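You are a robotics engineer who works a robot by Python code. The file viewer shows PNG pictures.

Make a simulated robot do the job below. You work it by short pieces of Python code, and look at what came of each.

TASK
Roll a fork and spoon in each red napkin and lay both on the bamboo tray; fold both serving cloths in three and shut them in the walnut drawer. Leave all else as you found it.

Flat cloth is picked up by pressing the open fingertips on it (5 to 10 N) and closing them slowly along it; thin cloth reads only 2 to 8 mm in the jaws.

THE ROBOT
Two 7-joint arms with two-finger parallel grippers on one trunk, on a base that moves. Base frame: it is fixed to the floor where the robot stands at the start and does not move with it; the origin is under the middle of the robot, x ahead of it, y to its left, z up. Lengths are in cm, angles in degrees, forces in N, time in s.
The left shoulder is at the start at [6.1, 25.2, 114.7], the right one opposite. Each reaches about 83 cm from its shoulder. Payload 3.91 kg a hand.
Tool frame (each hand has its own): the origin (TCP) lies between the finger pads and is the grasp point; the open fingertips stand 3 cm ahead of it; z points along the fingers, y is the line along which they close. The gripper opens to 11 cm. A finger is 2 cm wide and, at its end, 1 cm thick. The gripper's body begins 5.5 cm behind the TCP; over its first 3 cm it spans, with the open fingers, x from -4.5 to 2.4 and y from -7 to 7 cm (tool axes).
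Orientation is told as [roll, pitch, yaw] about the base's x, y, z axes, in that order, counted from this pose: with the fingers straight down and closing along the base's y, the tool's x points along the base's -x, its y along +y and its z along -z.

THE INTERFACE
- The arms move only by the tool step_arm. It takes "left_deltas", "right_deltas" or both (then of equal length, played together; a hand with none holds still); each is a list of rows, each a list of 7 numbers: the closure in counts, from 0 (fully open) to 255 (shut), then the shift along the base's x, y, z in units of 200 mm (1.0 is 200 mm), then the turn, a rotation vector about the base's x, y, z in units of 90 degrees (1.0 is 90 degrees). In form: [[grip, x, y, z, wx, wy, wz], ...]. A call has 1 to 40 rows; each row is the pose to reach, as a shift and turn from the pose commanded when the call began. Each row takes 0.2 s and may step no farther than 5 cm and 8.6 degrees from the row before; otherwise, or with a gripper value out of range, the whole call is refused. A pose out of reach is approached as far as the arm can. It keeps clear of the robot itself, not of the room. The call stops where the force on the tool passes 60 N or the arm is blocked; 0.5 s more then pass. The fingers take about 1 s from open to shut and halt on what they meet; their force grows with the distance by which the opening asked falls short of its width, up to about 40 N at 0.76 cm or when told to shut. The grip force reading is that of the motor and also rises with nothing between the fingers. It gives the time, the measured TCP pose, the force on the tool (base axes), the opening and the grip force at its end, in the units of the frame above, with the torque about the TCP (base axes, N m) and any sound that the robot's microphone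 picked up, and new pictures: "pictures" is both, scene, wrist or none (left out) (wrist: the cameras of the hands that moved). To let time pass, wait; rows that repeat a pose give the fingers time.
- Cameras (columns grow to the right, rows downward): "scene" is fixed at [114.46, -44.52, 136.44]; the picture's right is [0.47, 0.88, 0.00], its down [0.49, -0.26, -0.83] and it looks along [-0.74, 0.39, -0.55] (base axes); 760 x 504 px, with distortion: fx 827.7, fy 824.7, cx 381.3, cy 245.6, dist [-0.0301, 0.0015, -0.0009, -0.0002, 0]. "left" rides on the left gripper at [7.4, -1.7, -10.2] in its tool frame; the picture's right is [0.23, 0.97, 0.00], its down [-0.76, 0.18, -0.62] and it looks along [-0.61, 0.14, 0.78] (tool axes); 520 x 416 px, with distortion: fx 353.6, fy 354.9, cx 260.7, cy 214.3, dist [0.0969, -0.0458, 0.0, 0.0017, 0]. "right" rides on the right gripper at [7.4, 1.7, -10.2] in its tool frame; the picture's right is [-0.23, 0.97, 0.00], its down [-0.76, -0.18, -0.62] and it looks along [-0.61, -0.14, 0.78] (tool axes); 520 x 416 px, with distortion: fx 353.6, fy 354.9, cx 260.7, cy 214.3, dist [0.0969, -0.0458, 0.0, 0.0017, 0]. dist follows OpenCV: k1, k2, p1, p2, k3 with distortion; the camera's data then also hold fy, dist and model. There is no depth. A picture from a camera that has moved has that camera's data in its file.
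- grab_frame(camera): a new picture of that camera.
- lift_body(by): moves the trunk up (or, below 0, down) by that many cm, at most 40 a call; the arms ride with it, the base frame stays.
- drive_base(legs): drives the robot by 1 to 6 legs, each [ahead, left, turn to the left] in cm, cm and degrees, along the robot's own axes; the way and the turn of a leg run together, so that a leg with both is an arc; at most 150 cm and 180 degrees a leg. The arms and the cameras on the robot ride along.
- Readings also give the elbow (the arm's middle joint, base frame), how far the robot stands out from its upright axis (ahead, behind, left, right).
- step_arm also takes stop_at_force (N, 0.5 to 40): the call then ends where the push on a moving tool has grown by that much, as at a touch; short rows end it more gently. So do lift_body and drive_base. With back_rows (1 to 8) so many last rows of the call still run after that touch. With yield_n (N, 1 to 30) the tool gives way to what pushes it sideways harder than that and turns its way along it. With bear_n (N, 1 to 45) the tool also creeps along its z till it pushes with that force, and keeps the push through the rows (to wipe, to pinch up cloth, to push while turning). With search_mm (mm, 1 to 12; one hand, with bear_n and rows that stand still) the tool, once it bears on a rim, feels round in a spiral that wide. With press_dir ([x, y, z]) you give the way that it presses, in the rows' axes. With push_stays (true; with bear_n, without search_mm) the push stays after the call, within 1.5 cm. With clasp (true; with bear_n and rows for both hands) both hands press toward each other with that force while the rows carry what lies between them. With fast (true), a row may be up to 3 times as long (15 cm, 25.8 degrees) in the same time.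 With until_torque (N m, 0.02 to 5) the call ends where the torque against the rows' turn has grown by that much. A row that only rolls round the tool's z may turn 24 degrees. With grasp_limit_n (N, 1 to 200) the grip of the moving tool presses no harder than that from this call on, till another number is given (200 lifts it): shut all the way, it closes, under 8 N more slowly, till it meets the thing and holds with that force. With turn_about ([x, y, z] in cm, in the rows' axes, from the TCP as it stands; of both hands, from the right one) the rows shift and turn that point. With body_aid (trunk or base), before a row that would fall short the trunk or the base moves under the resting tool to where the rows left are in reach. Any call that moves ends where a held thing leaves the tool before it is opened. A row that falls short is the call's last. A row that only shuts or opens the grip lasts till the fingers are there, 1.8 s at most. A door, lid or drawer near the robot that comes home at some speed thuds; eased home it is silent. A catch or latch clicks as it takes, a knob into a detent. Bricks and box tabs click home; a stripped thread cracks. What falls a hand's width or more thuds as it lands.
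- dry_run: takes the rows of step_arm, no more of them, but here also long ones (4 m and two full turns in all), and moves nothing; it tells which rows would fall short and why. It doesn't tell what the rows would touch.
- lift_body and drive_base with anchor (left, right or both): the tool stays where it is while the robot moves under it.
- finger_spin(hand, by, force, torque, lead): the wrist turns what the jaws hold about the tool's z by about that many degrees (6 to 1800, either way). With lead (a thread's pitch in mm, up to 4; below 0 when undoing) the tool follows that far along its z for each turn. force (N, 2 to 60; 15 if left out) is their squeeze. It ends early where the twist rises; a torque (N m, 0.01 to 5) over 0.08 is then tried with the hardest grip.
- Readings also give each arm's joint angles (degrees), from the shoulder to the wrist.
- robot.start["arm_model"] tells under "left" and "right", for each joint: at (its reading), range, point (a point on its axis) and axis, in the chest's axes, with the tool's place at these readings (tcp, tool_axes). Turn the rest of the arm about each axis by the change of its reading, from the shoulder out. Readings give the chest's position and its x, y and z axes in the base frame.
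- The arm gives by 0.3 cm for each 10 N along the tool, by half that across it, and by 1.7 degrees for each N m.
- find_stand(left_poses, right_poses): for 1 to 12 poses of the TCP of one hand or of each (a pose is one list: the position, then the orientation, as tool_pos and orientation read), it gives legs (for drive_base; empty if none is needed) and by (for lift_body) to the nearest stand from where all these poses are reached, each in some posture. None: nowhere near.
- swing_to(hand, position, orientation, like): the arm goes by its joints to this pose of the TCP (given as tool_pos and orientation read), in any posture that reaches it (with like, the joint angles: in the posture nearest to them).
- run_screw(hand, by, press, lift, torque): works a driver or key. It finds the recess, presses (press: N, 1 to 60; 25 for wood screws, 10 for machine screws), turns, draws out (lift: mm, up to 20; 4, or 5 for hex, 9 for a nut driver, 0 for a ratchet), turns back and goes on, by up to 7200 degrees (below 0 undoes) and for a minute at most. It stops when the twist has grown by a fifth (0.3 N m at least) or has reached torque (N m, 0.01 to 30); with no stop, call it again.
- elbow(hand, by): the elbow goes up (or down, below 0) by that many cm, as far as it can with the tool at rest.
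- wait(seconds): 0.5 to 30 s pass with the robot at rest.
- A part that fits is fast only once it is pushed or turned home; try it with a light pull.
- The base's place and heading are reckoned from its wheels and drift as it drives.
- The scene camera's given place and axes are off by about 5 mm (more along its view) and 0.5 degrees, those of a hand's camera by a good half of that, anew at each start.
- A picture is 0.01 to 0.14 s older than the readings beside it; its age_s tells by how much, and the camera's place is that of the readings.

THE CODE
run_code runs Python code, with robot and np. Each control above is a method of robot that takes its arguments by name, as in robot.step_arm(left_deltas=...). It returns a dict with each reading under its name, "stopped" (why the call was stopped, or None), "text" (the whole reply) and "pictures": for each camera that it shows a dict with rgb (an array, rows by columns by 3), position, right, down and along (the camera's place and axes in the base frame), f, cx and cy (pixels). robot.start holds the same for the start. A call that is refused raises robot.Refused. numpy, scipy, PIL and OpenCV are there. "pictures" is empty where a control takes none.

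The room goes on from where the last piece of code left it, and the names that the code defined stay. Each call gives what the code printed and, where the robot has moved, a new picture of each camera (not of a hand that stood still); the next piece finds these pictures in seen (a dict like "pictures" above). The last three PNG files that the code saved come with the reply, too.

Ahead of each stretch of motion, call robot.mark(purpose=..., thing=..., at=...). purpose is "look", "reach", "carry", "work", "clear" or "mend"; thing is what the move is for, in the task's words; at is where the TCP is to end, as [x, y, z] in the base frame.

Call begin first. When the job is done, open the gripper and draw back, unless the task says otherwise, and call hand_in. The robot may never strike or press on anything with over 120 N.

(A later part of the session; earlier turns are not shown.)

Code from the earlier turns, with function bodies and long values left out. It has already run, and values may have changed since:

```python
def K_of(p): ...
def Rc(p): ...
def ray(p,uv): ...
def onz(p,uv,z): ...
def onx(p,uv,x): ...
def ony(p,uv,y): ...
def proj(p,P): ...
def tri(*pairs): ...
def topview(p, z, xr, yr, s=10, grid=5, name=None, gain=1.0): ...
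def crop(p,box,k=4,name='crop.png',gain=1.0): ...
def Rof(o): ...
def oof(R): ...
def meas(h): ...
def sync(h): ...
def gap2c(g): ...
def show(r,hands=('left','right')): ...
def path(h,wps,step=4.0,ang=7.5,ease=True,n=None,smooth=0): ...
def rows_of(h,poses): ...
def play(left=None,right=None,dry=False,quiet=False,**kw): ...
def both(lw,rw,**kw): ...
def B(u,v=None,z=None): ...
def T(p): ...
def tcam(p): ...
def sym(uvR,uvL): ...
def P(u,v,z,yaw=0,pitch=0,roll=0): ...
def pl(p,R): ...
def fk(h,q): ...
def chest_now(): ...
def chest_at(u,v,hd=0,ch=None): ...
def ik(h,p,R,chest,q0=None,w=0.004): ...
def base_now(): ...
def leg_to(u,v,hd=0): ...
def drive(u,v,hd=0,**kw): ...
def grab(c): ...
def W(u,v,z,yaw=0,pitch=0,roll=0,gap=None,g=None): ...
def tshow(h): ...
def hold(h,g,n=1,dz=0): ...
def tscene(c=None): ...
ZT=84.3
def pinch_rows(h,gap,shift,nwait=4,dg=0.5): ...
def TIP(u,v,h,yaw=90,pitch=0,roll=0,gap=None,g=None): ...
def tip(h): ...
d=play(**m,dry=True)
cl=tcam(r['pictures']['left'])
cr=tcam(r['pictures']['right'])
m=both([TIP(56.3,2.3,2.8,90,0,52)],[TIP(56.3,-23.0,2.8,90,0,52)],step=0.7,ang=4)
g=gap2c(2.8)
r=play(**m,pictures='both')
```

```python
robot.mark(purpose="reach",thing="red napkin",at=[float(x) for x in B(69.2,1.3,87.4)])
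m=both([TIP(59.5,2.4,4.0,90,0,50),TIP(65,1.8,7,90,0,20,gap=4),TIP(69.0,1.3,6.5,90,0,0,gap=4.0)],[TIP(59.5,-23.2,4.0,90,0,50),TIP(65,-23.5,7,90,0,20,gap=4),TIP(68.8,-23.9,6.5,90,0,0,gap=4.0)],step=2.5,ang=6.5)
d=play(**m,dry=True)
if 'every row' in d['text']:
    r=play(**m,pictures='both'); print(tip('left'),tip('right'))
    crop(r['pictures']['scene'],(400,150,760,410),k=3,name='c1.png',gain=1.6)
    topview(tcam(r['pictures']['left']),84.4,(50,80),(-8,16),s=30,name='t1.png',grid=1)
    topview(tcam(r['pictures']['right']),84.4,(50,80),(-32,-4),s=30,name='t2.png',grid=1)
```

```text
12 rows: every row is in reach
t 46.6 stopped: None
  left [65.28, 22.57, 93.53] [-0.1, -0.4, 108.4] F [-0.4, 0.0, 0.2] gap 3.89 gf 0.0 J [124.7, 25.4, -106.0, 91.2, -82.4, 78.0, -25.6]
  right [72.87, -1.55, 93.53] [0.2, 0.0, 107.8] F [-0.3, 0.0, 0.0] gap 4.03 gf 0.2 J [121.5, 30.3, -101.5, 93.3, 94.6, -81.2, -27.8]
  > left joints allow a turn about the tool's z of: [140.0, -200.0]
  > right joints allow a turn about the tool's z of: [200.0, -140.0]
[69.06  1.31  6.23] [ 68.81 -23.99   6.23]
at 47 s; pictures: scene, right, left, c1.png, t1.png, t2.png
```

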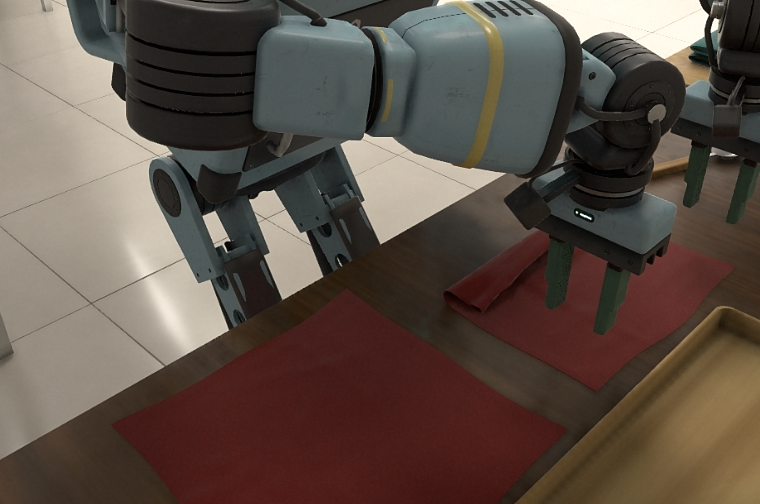

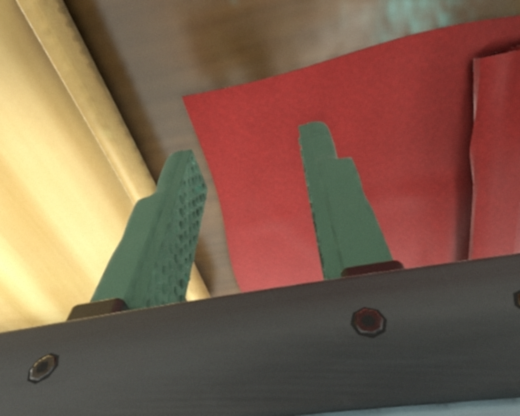

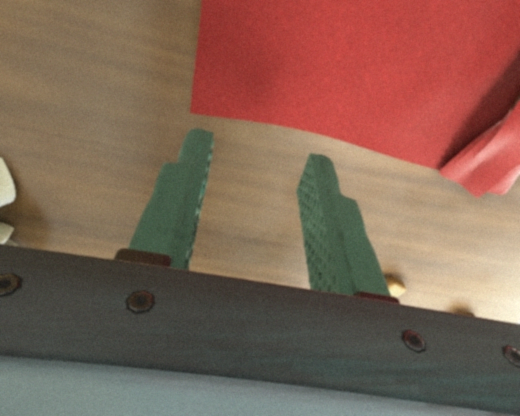

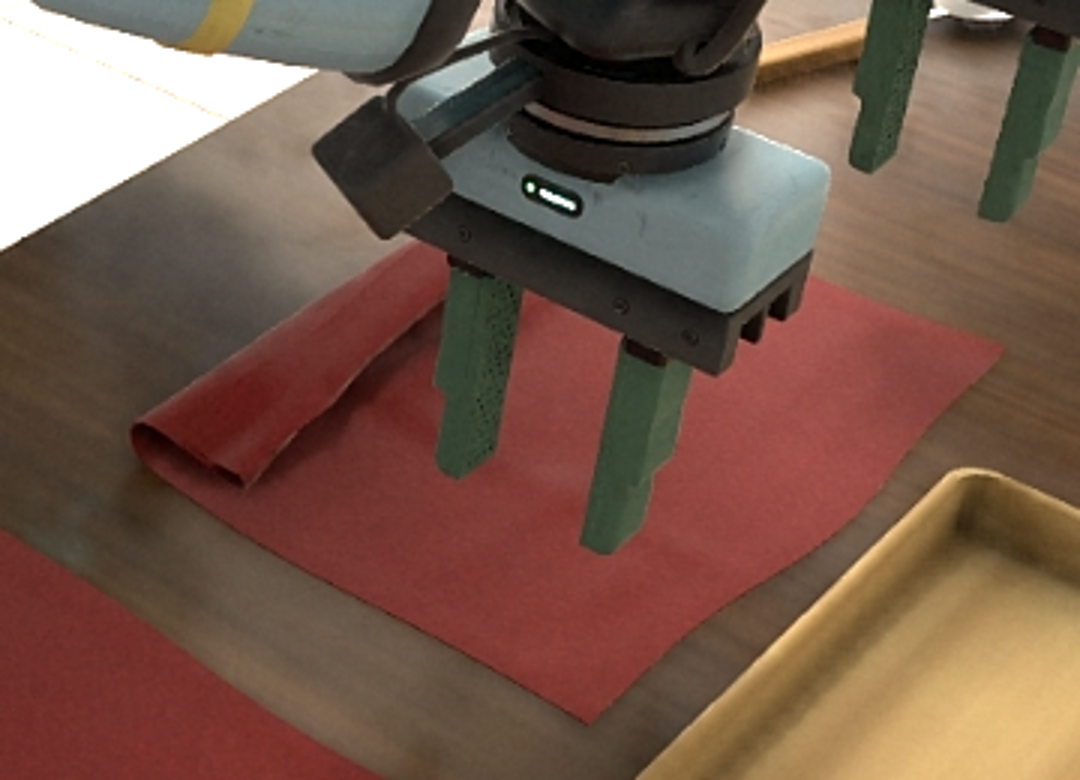

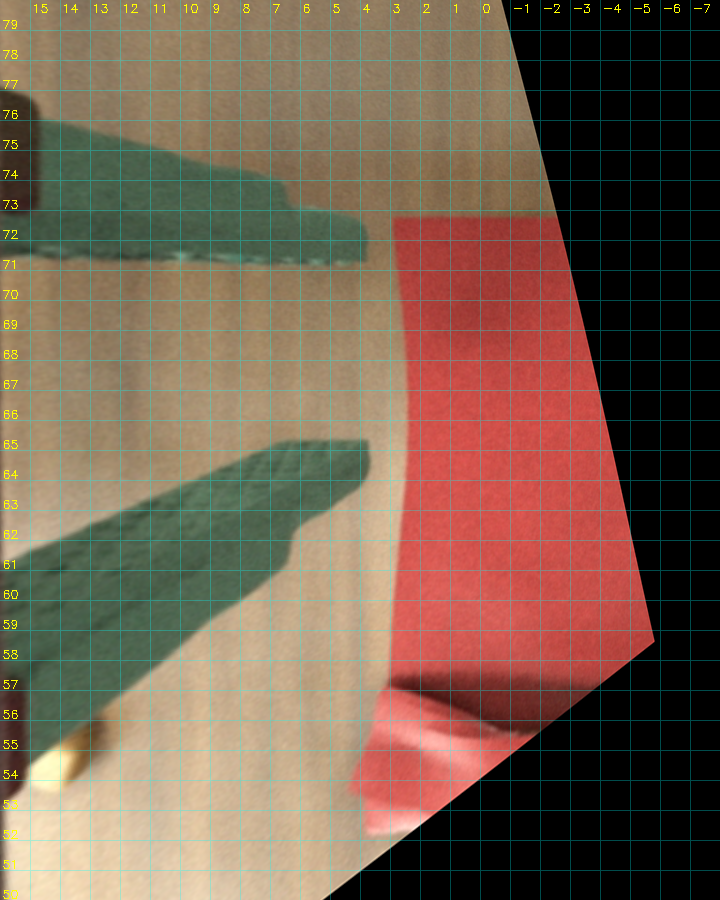

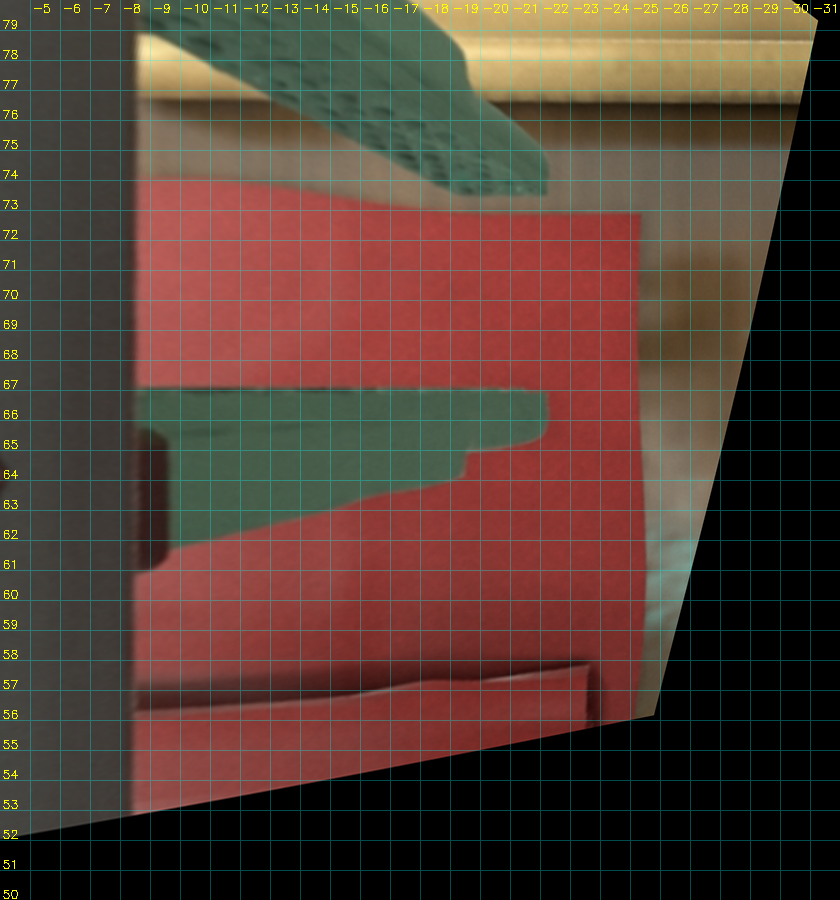

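```python
r=play(**both([W(70.6,1.4,87.7,90,0,gap=3.0)],[W(70.7,-24.1,87.7,90,0,gap=3.0)],step=2.5),quiet=True)
robot.mark(purpose="work",thing="red napkin",at=[float(x) for x in B(69.2,1.4,87.3)])
r=play(left=pinch_rows('left',3.0,(-1.4,0,0)),right=pinch_rows('right',3.0,(-1.4,0,0)),bear_n=7,pictures='both'); tshow('left'); tshow('right')
crop(r['pictures']['right'],(130,60,400,260),k=3,name='c2.png',gain=1.3)
crop(r['pictures']['left'],(130,0,400,200),k=3,name='c3.png',gain=1.3)
```

```text
t 50.8 stopped: None
  left [65.48, 22.73, 87.34] [-0.6, -0.1, 108.2] F [0.4, -0.4, 8.5] gap 0.66 gf 14.8 J [118.7, 24.5, -108.2, 89.2, -87.8, 72.9, -25.7]
  right [73.59, -1.42, 87.23] [-0.2, 0.0, 108.0] F [1.3, 1.1, 6.5] gap 0.14 gf 40.1 J [116.1, 28.7, -104.6, 89.9, 90.0, -75.5, -29.0]
  > left joints allow a turn about the tool's z of: [140.0, -200.0]
  > right joints allow a turn about the tool's z of: [200.0, -140.0]
left uvz [69.3   1.38 87.34] rpy [-0.6 -0.1 90.2] F [ 0.26 -0.5   8.5 ] gap 0.66 elbow [ 53.57  26.44 115.09]
right uvz [ 69.55 -24.09  87.23] rpy [-0.2  0.  90. ] F [1.58 0.64 6.5 ] gap 0.14 elbow [ 52.54 -48.64 113.88]
at 51 s; pictures: scene, right, left, c2.png, c3.png
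```

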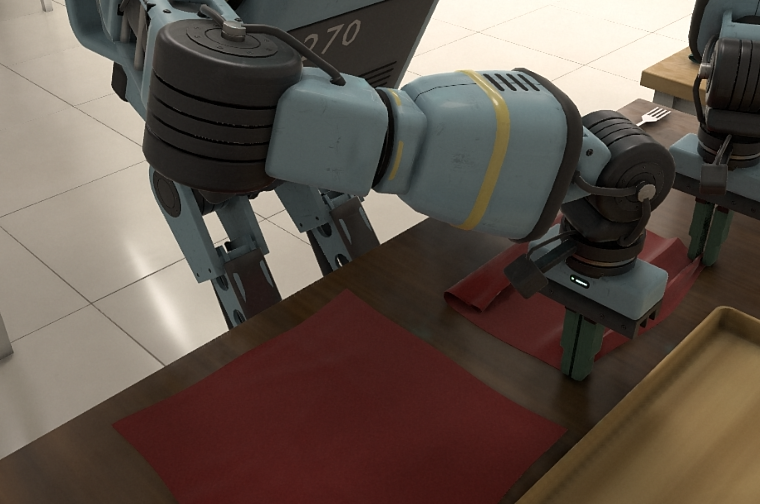

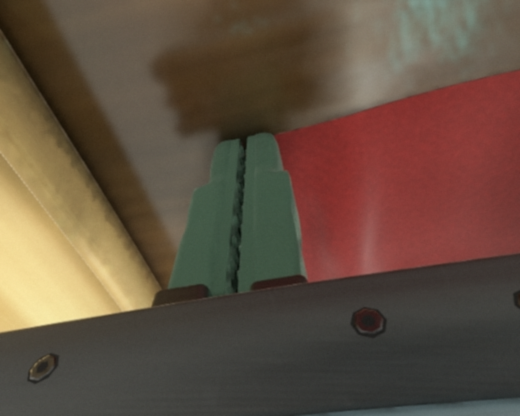

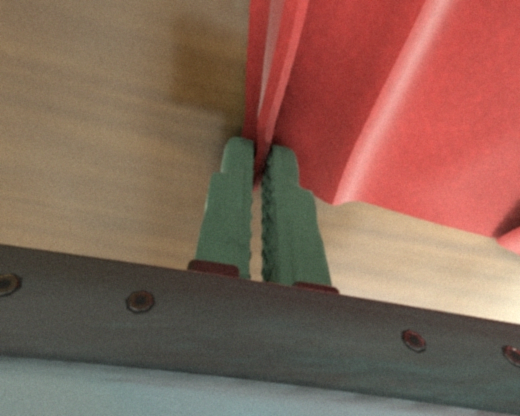

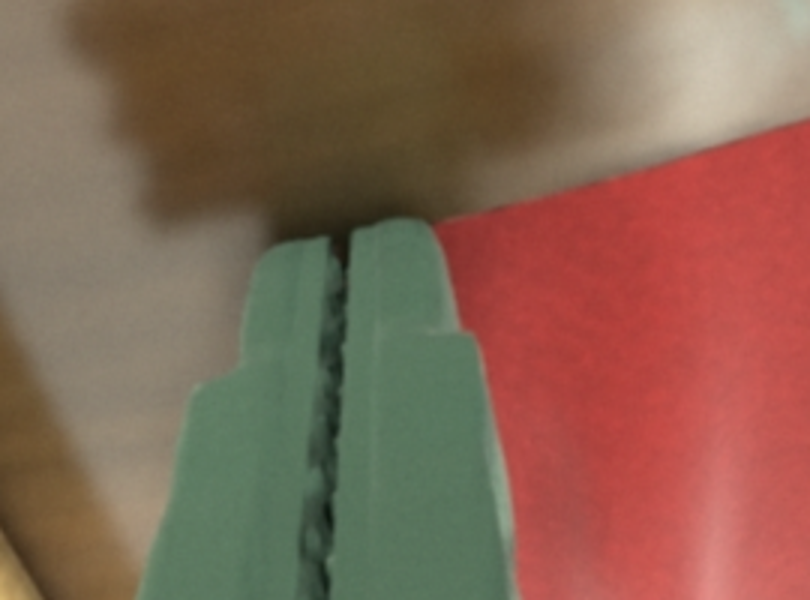

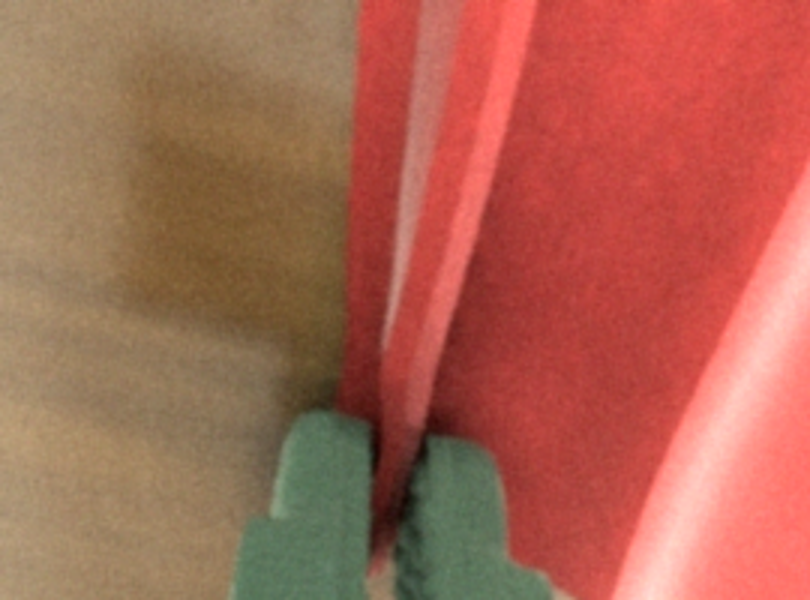

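```python
robot.mark(purpose="work",thing="red napkin",at=[float(x) for x in B(47.5,1.4,88.5)])
m=both([TIP(69.0,1.4,2),TIP(68.2,1.3,4.3)],[TIP(69.1,-24.0,2),TIP(68.2,-23.9,4.3)],step=1.8)
r=play(**m,pictures='both'); print(tip('left'),tip('right'))
```

```text
t 52.3 stopped: None
  left [64.48, 22.37, 91.23] [0.4, -0.5, 108.2] F [-0.3, 0.0, -0.3] gap 0.64 gf 14.5 J [122.2, 25.9, -106.0, 92.6, -84.7, 77.1, -24.4]
  right [72.1, -1.77, 91.28] [0.2, 0.2, 108.1] F [-0.1, -0.3, -0.1] gap 0.14 gf 40.3 J [119.6, 30.7, -102.2, 95.1, 92.3, -79.6, -26.4]
  > left joints allow a turn about the tool's z of: [140.0, -200.0]
  > right joints allow a turn about the tool's z of: [200.0, -140.0]
[68.22  1.38  3.93] [ 68.01 -23.97   3.98]
at 52 s; pictures: scene, right, left
```

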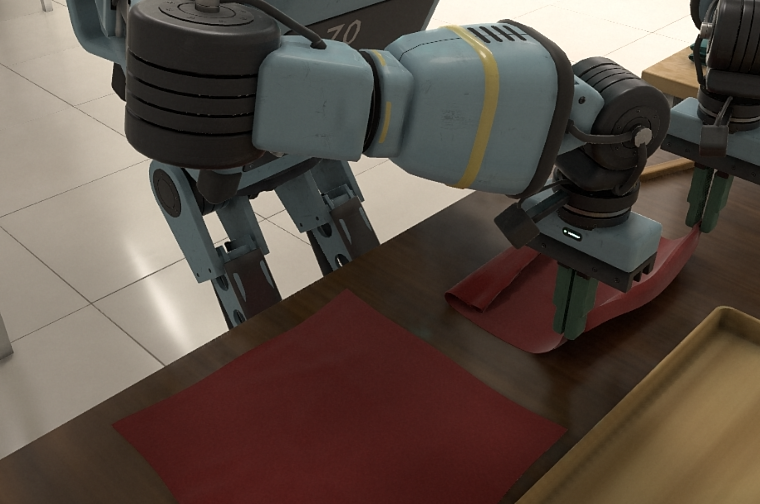

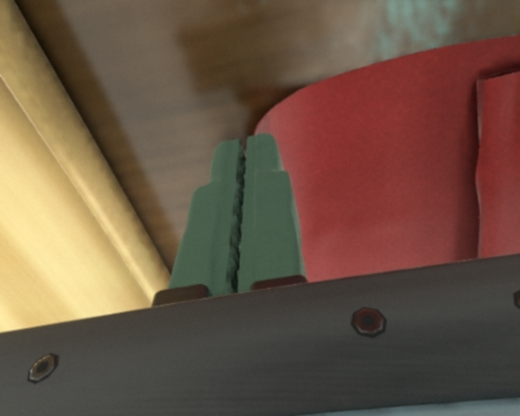

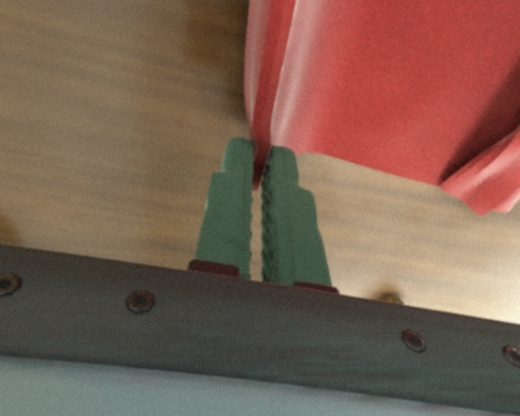

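```python
sync('left'); sync('right')
arc=[(65.5,8.3),(61,10.7),(56,11.1),(51.5,9),(48.6,5.5),(47.8,2.2)]
vl=[1.4,1.5,1.6,1.8,1.9,2.0]
m=both([TIP(u,v,h) for (u,h),v in zip(arc,vl)],[TIP(u,v-25.3,h) for (u,h),v in zip(arc,vl)],step=2.2,smooth=0.5)
d=play(**m,dry=True)
if 'every row' in d['text']:
    r=play(**m,pictures='both'); print(tip('left'),tip('right'))
    crop(r['pictures']['scene'],(370,140,670,360),k=4,name='c1.png',gain=1.6)
```

```text
15 rows: every row is in reach
t 55.7 stopped: None
  left [44.82, 16.6, 89.43] [0.3, 0.1, 107.8] F [-0.1, 0.0, 0.1] gap 0.64 gf 14.4 J [123.5, 33.6, -111.0, 135.9, -97.5, 73.6, 12.1]
  right [52.65, -7.4, 89.49] [-0.1, 0.1, 107.7] F [0.0, -0.2, 0.3] gap 0.14 gf 39.6 J [119.5, 37.7, -107.2, 137.2, 80.8, -77.9, 10.2]
  > left joints allow a turn about the tool's z of: [180.0, -160.0]
  > right joints allow a turn about the tool's z of: [160.0, -180.0]
[47.74  1.93  2.13] [ 47.79 -23.31   2.19]
at 56 s; pictures: scene, right, left, c1.png
```

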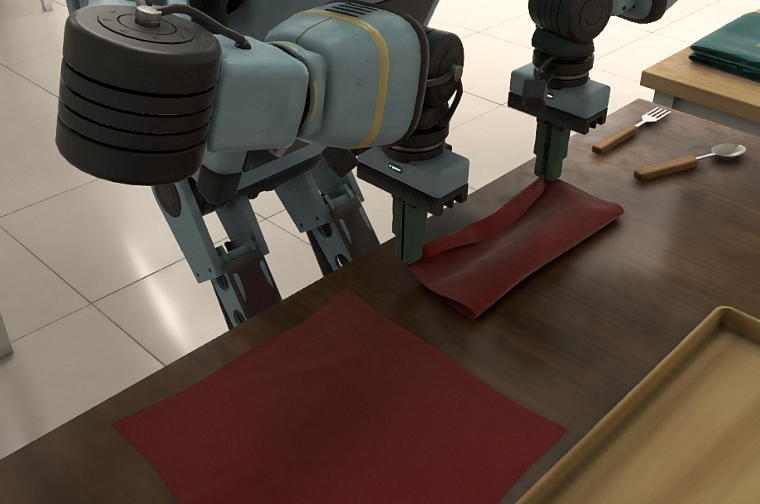

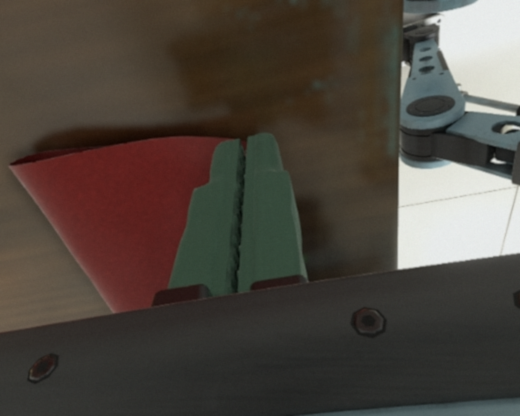

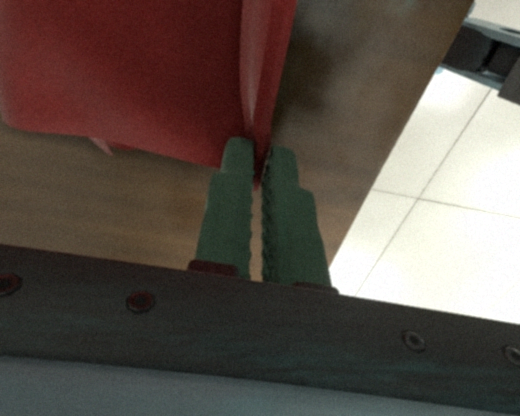

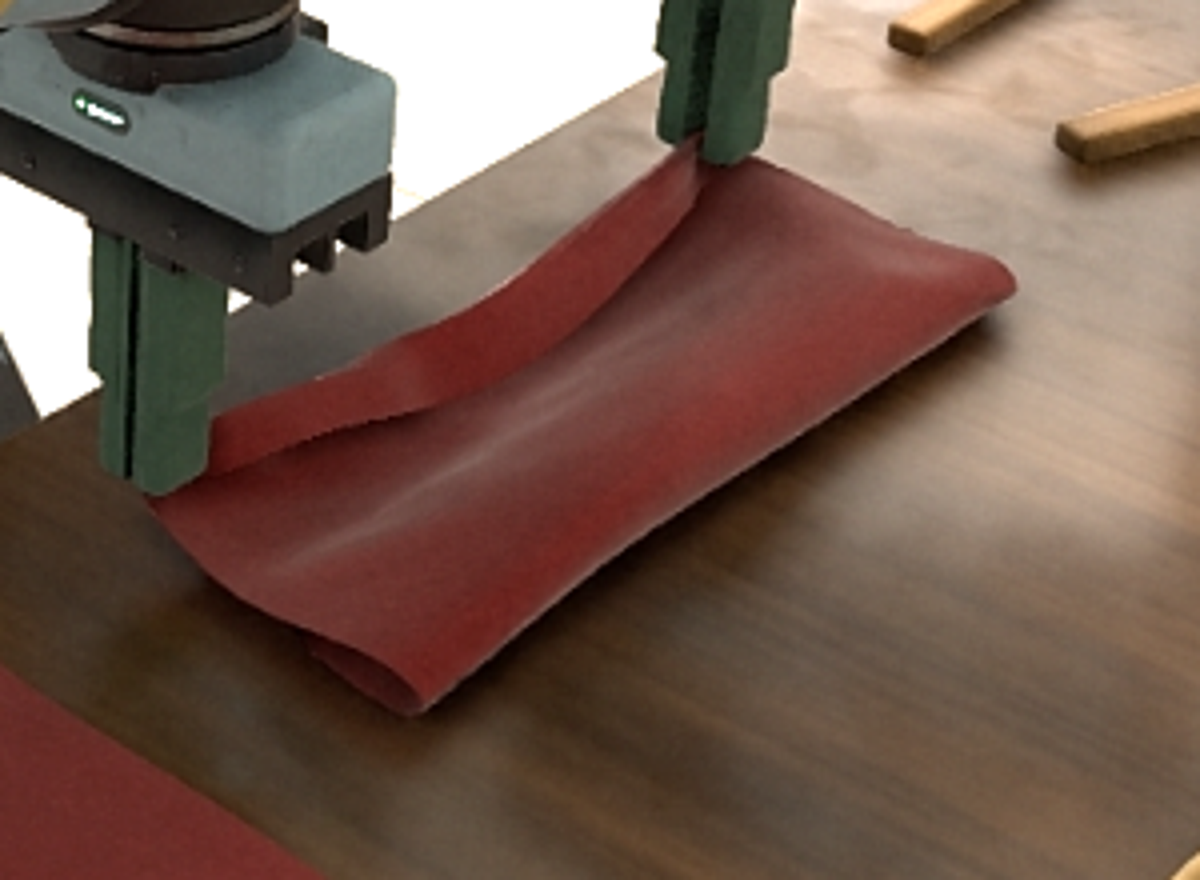

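```python
s=tscene(r['pictures']['scene']); cr=tcam(r['pictures']['right']); cl=tcam(r['pictures']['left'])
print('right end of fold',tri((s,(475,318.3)),(cr,(9,165))))
print('left end of fold',onz(s,(624,210),85.3),onz(cl,(2,115),85.3))
topview(s,85.3,(40,66),(-30,8),s=28,name='t1.png',grid=2,gain=1.6)
```

```text
right end of fold (array([ 58.52, -25.45,  85.63]), [0.41, 0.41])
left end of fold [58.12  2.9  85.3 ] [58.31  3.12 85.3 ]
at 56 s; pictures: t1.png
```

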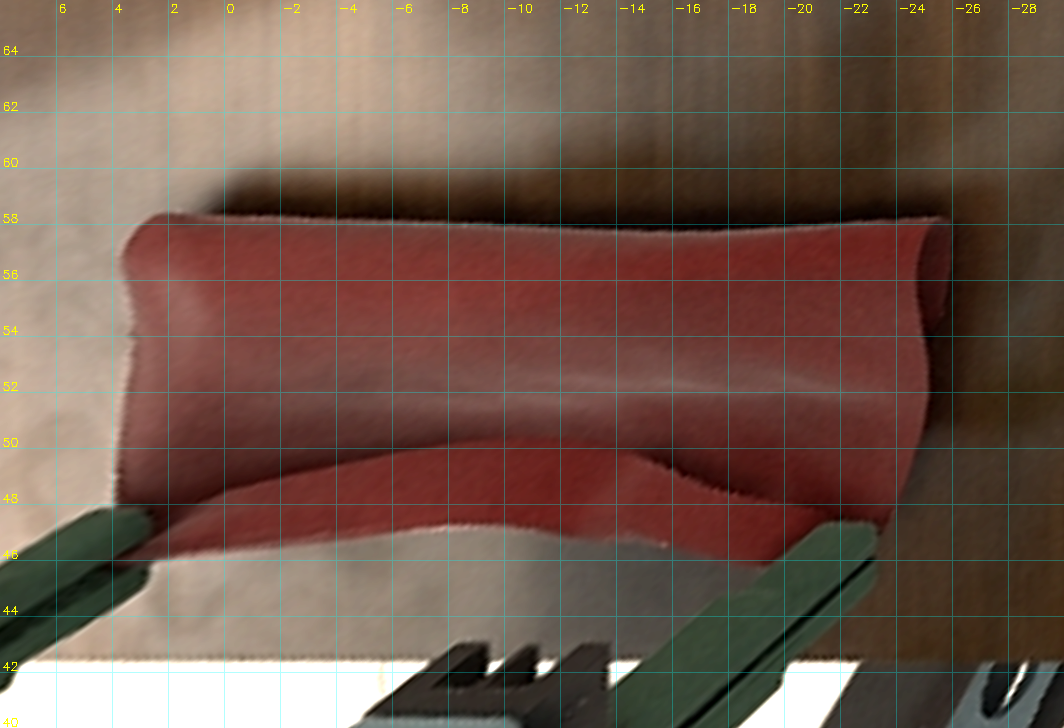

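```python
m=both([TIP(47.5,2.0,0.9)],[TIP(47.5,-23.3,0.9)],step=1.0)
for h in m: m[h]=m[h]+[(m[h][-1][0],m[h][-1][1],gap2c(3.0))]
r=play(**m,quiet=True)
robot.mark(purpose="reach",thing="spoon",at=[float(x) for x in B(57.3,20.0,87.45)])
m=both([TIP(47.5,2.4,5,gap=3.5),TIP(57.2,19.8,7,70,gap=4.5)],[TIP(47.5,-23.7,5,gap=3.5),TIP(48,-34,13,90,gap=4)],smooth=0.7)
d=play(**m,dry=True)
if 'every row' in d['text']:
    r=play(**m,pictures='both'); print(tip('left'),tip('right'))
    crop(r['pictures']['scene'],(370,140,670,360),k=4,name='c1.png',gain=1.6)
    topview(tcam(r['pictures']['left']),85.4,(40,70),(8,38),s=28,name='t1.png',grid=1)
```

```text
9 rows: every row is in reach
t 59.7 stopped: None
  left [48.18, 36.48, 94.24] [-0.1, 0.4, 87.8] F [0.0, -0.2, 0.1] gap 4.34 gf 0.0 J [130.7, 64.6, -110.6, 123.9, -88.3, 80.4, -52.1]
  right [56.13, -17.52, 100.28] [-0.1, 0.0, 107.7] F [0.2, 0.1, 0.2] gap 3.94 gf 0.0 J [133.4, 63.1, -98.7, 142.3, 100.4, -88.0, -11.4]
  > left joints allow a turn about the tool's z of: [120.0, -220.0]
  > right joints allow a turn about the tool's z of: [180.0, -160.0]
[57.09 19.78  6.94] [ 47.97 -34.01  12.98]
at 60 s; pictures: scene, right, left, c1.png, t1.png
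```

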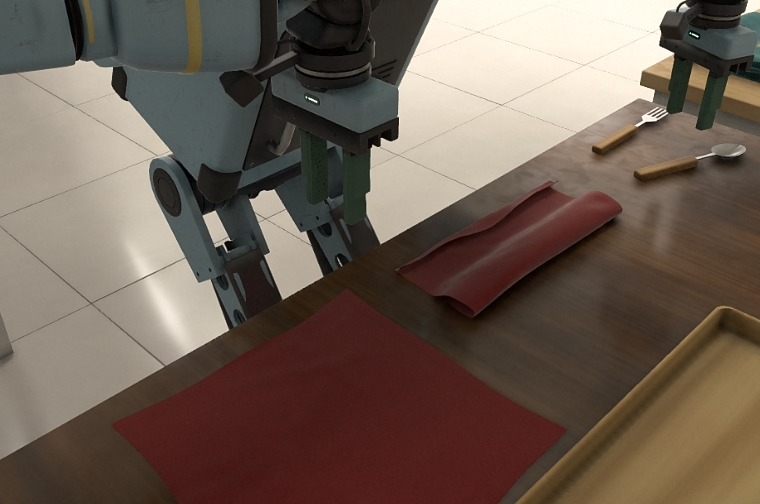

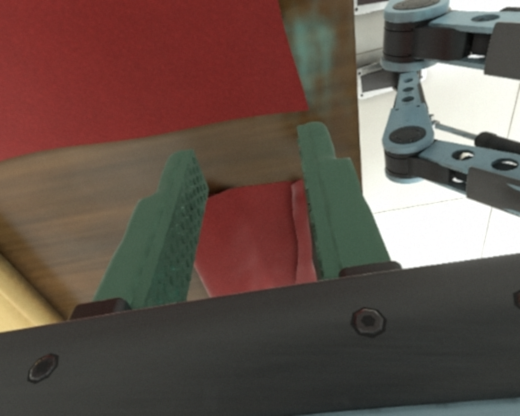

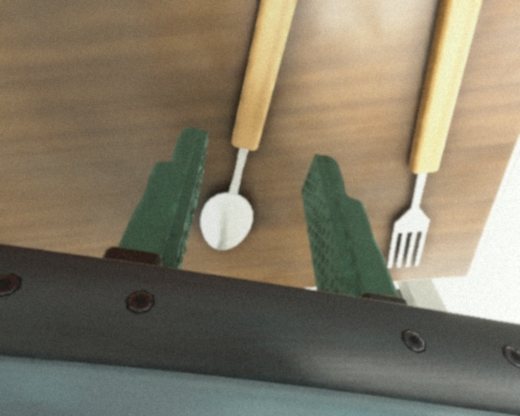

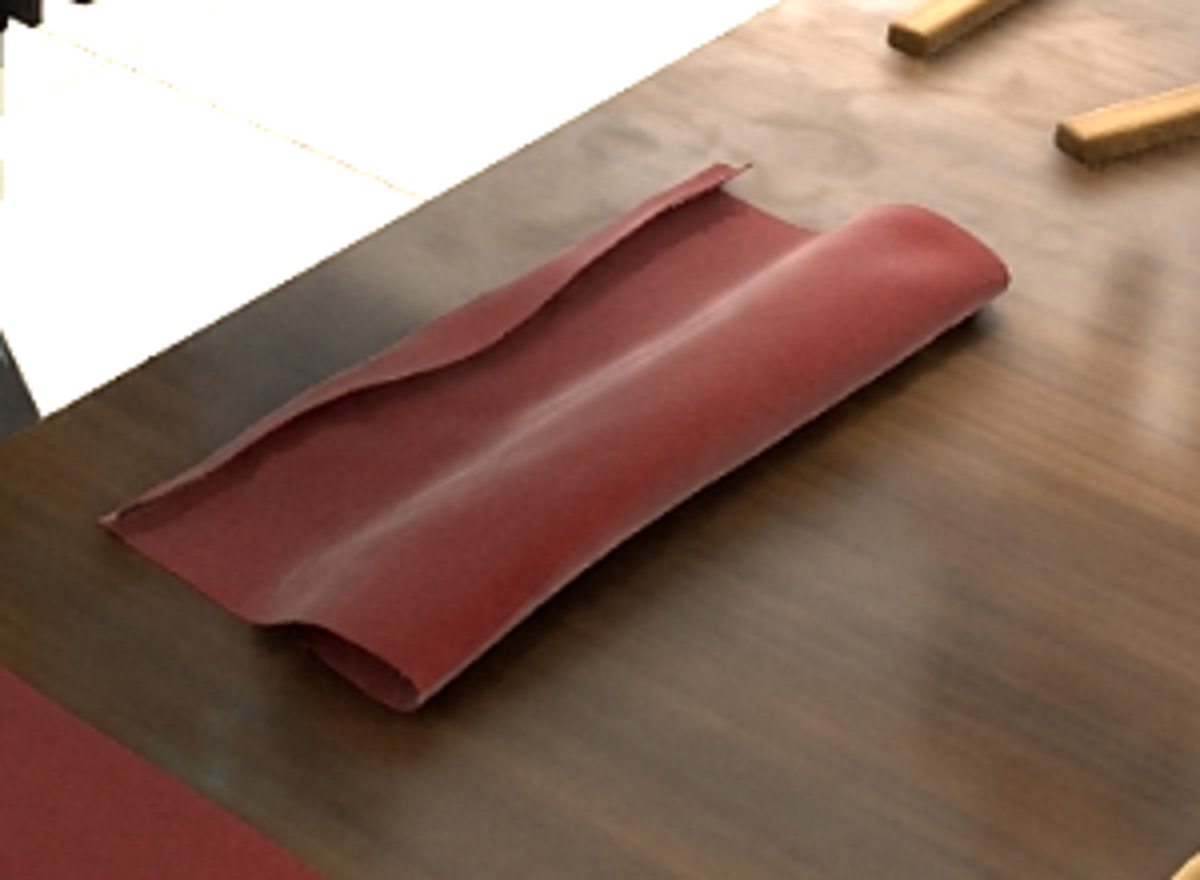

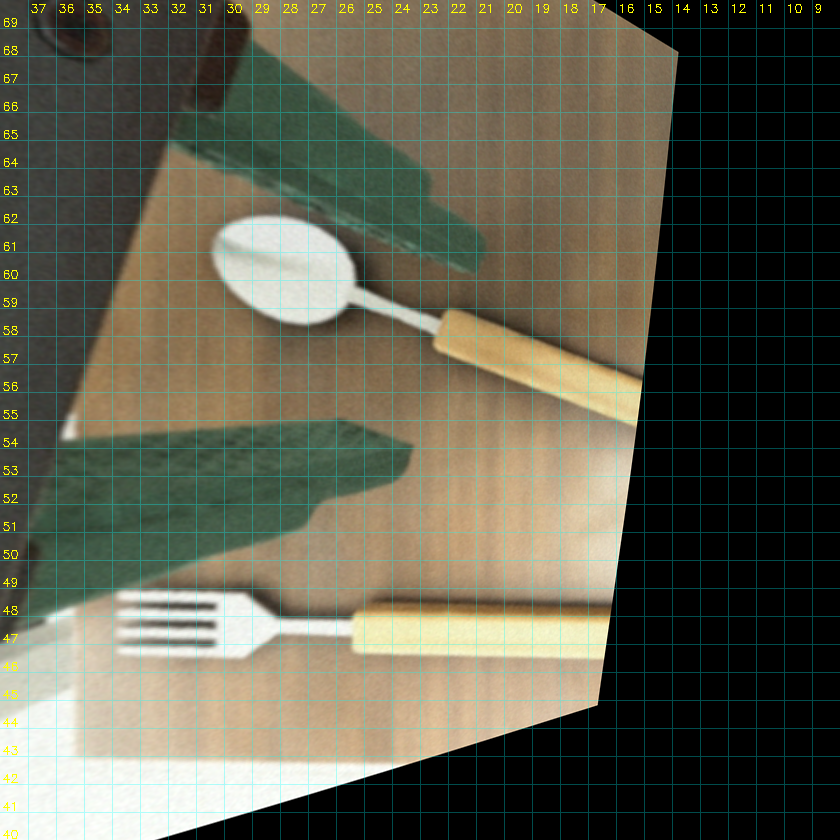

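```python
pa=path('left',[W(57.45,19.95,87.5,69)],step=2.5)
r=play(left=pa+[(pa[-1][0],pa[-1][1],255)]*2); tshow('left')
robot.mark(purpose="carry",thing="spoon",at=[float(x) for x in B(55.2,-46.5,87.5)])
m=both([TIP(57.3,19.5,6,70),TIP(55.2,-26.5,8,90)],[TIP(50,-50,13,90)],smooth=0.8)
d=play(**m,dry=True)
if 'every row' in d['text'] and 1.2<r['left_finger_gap']<1.7:
    r=play(**m); tshow('right')
    r=drive(16,-30)
    V3={c:grab(c) for c in('left','right')}
    topview(tcam(V3['left']),84.4,(38,78),(-62,-22),s=20,name='t1.png',grid=2)
    topview(tcam(V3['right']),84.4,(38,78),(-85,-45),s=20,name='t2.png',grid=2)
```

```text
t 61.9 stopped: None
  left [48.4, 36.73, 87.44] [0.0, 0.3, 86.8] F [0.0, 0.1, 0.2] gap 1.47 gf 40.5 J [125.8, 62.5, -116.9, 121.6, -95.6, 72.0, -52.2]
  > left joints allow a turn about the tool's z of: [120.0, -220.0]
left uvz [57.38 19.98 87.44] rpy [ 0.   0.3 68.8] F [0.03 0.1  0.2 ] gap 1.47 elbow [ 39.9   43.49 116.1 ]
15 rows: every row is in reach
t 65.4 stopped: None
  left [60.59, -8.16, 95.33] [0.0, 0.3, 107.9] F [-0.3, 0.3, -0.1] gap 1.47 gf 39.1 J [124.6, -14.4, -99.0, 79.1, -79.6, 80.4, 2.1]
  right [63.01, -32.04, 100.27] [0.0, 0.2, 107.6] F [-0.2, 0.0, 0.2] gap 3.94 gf 0.0 J [133.4, 88.6, -97.8, 131.0, 96.4, -97.1, -47.0]
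  > left joints allow a turn about the tool's z of: [170.0, 0.0]
  > right joints allow a turn about the tool's z of: [220.0, -120.0]
right uvz [ 50.03 -49.94 100.27] rpy [-0.   0.2 89.6] F [-0.19  0.06  0.2 ] gap 3.94 elbow [ 25.62 -68.35 115.2 ]
t 67.9 stopped: None
  left [66.63, -27.43, 95.34] [0.0, 0.4, 108.1] F [-0.5, 0.0, -0.2] gap 1.47 gf 39.9 J [124.6, -14.3, -99.1, 79.2, -79.6, 80.3, 2.0]
  right [69.11, -51.33, 100.3] [0.0, 0.3, 107.7] F [0.0, 0.1, 0.2] gap 3.94 gf 0.1 J [133.4, 88.6, -97.9, 131.1, 96.4, -97.0, -46.9]
base (table axes) [ 15.56 -30.34   0.  ] 0.0 stands out [46.0, 29.0, 32.0, 65.0]
at 68 s; pictures: scene, right, left, t1.png, t2.png
```

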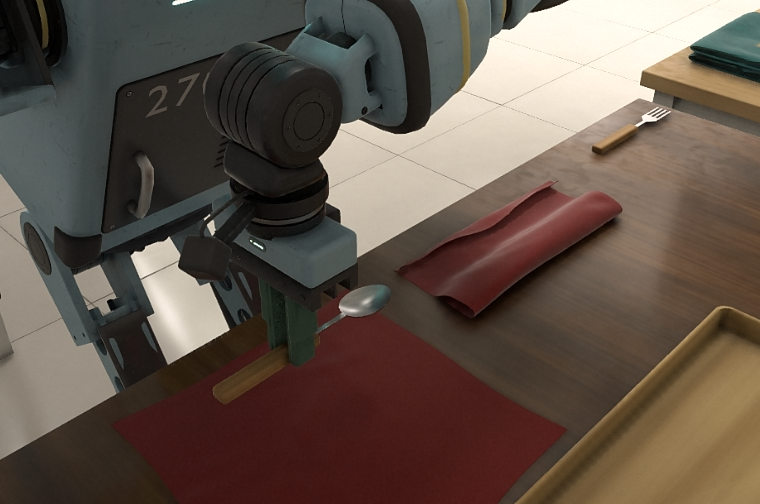

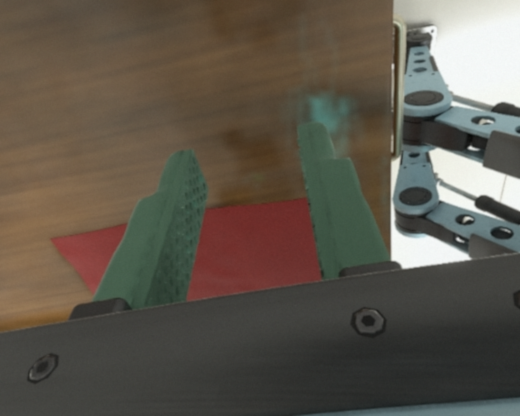

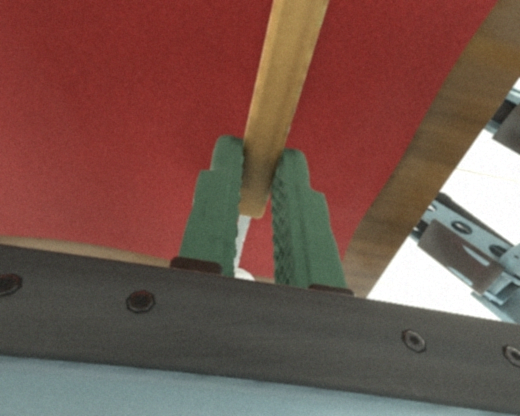

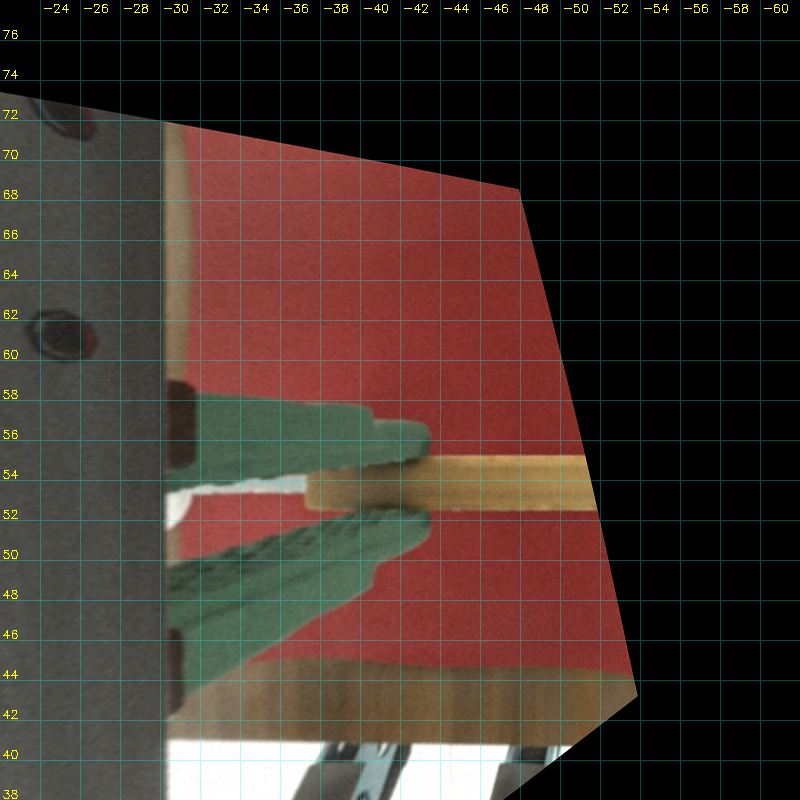

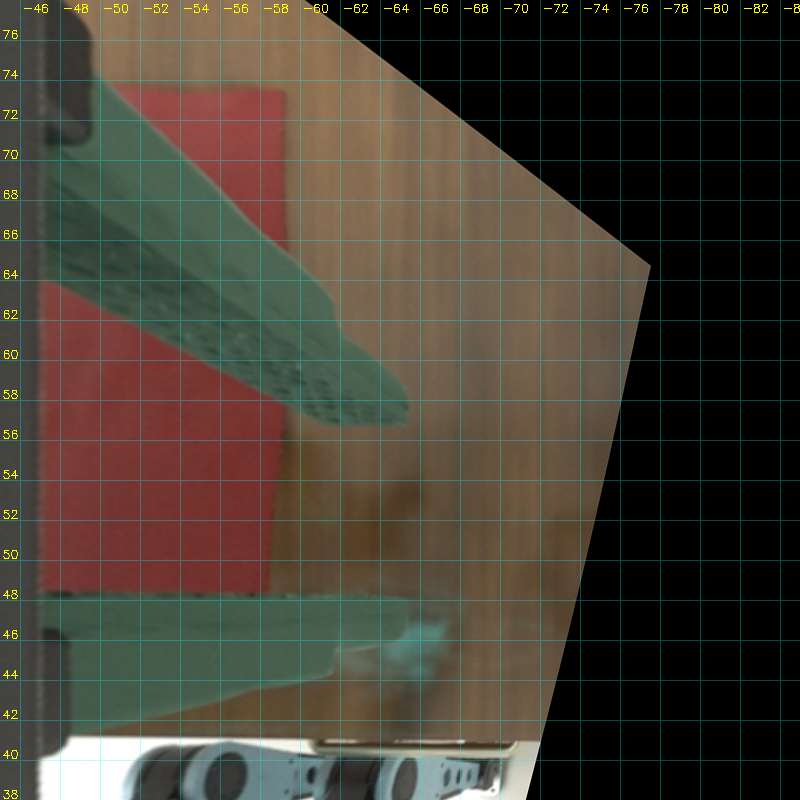

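```python
SOFF=np.array([0.65,-0.3,0.0])
r=play(left=path('left',[W(54.8,-47.1,88.3,90)],step=3),quiet=True)
r=play(left=path('left',[W(54.8,-47.1,87.1,90)],step=0.25,ease=False),stop_at_force=2.5); tshow('left')
SP=meas('left')
if r['stopped']:
    robot.mark(purpose="clear",thing="spoon",at=[float(x) for x in B(54.8,-47.1,93)])
    r=play(left=hold('left',gap2c(2.6),1,dz=0.05),quiet=True)
    robot.mark(purpose="reach",thing="fork",at=[float(x) for x in B(47,22.8,87.5)])
    pa=path('left',[TIP(54.8,-46.5,6,gap=2.8),TIP(55,-12,10,gap=4),TIP(47,22.7,6.5,88.6,gap=4.5)],smooth=0.9,step=4.4)
    d=play(left=pa,dry=True)
    if 'every row' in d['text']:
        r=play(left=pa,pictures='both'); tshow('left')
        topview(tcam(r['pictures']['left']),85.4,(38,58),(12,38),s=28,name='t1.png',grid=1)
```

```text
t 70.8 stopped: stopped in row 5 (left hand): the force on the tool changed by as much as was asked; the commanded pose now lies on the row's line, as far along as the tool got
  left [66.72, -27.98, 87.52] [-0.3, 0.1, 108.1] F [-0.3, 0.1, 0.9] gap 1.47 gf 40.0 J [114.8, -16.0, -103.0, 76.4, -88.4, 77.3, 2.4]
  > left joints allow a turn about the tool's z of: [170.0, -110.0]
  > stopped in row 5 (left hand): the force on the tool changed by as much as was asked; the commanded pose now lies on the row's line, as far along as the tool got
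left uvz [ 54.81 -47.23  87.52] rpy [-0.3  0.1 90.1] F [-0.25  0.19  0.9 ] gap 1.47 elbow [ 52.91 -17.09 113.1 ]
20 rows: every row is in reach
t 75.9 stopped: None
  left [37.63, 36.19, 93.79] [0.3, 0.2, 106.8] F [-0.1, 0.0, 0.1] gap 4.58 gf 0.1 J [124.2, 104.2, -98.8, 119.0, -92.0, 90.2, -76.3]
  > left joints allow a turn about the tool's z of: [90.0, -240.0]
left uvz [46.97 22.79 93.79] rpy [ 0.3  0.2 88.8] F [-0.1   0.03  0.1 ] gap 4.58 elbow [ 16.6   27.83 112.98]
at 76 s; pictures: scene, left, t1.png
```

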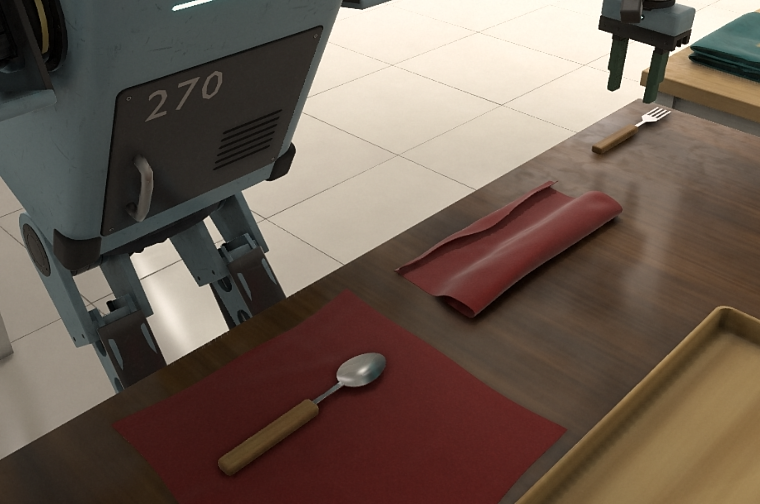

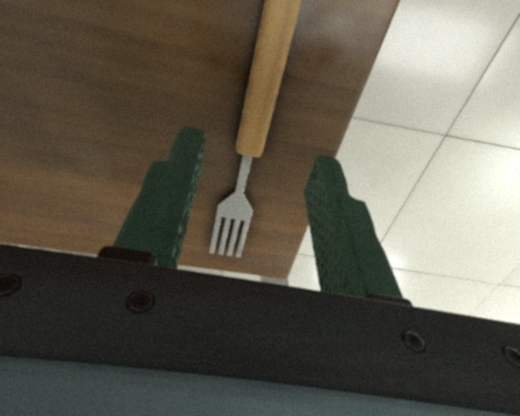

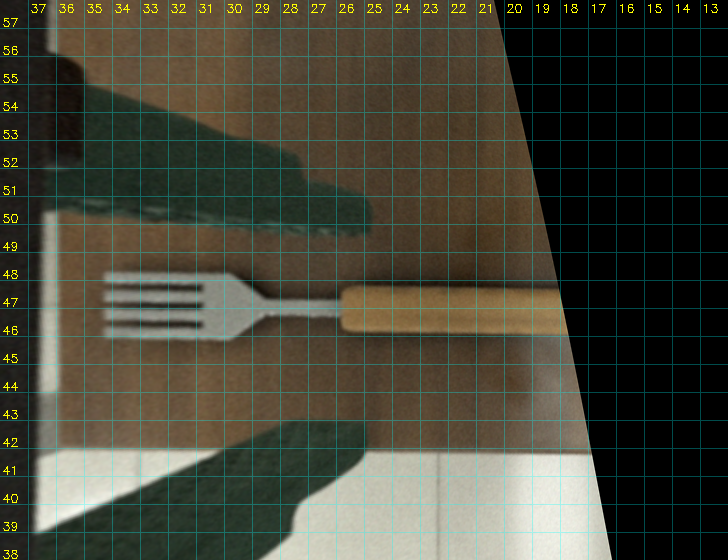

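```python
pa=path('left',[W(46.95,23.35,87.5,89.2)],step=2.5)
r=play(left=pa+[(pa[-1][0],pa[-1][1],255)]*2); tshow('left')
robot.mark(purpose="carry",thing="fork",at=[float(x) for x in B(54.8,-47.2,88.7)])
pa=path('left',[TIP(47.3,22.5,7,89.2),TIP(55,-12,9),TIP(54.8,-45.5,6),TIP(54.8,-47.15,2.6)],smooth=0.9,step=4.2)
d=play(left=pa,dry=True)
if 'every row' in d['text'] and 1.2<r['left_finger_gap']<1.7:
    r=play(left=pa,pictures='both'); tshow('left')
    topview(tcam(r['pictures']['left']),85.5,(48,62),(-56,-34),s=35,name='t1.png',grid=1)
```

```text
t 78.2 stopped: None
  left [37.36, 36.76, 87.51] [0.3, 0.1, 107.1] F [-0.2, 0.1, 0.2] gap 1.47 gf 39.9 J [123.1, 103.1, -110.1, 116.3, -97.3, 79.1, -76.7]
  > left joints allow a turn about the tool's z of: [90.0, -250.0]
left uvz [46.89 23.42 87.51] rpy [ 0.3  0.1 89.1] F [-0.16  0.16  0.2 ] gap 1.47 elbow [ 17.05  27.9  112.8 ]
21 rows: every row is in reach
t 82.8 stopped: None
  left [66.66, -27.94, 89.85] [0.2, -0.3, 107.7] F [-0.2, 0.0, -0.2] gap 1.47 gf 39.8 J [116.1, -15.6, -100.3, 76.8, -87.3, 80.3, 1.8]
  > left joints allow a turn about the tool's z of: [170.0, -80.0]
left uvz [ 54.76 -47.17  89.85] rpy [ 0.2 -0.3 89.7] F [-0.19  0.06 -0.2 ] gap 1.47 elbow [ 52.98 -16.9  114.1 ]
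at 83 s; pictures: scene, left, t1.png
```

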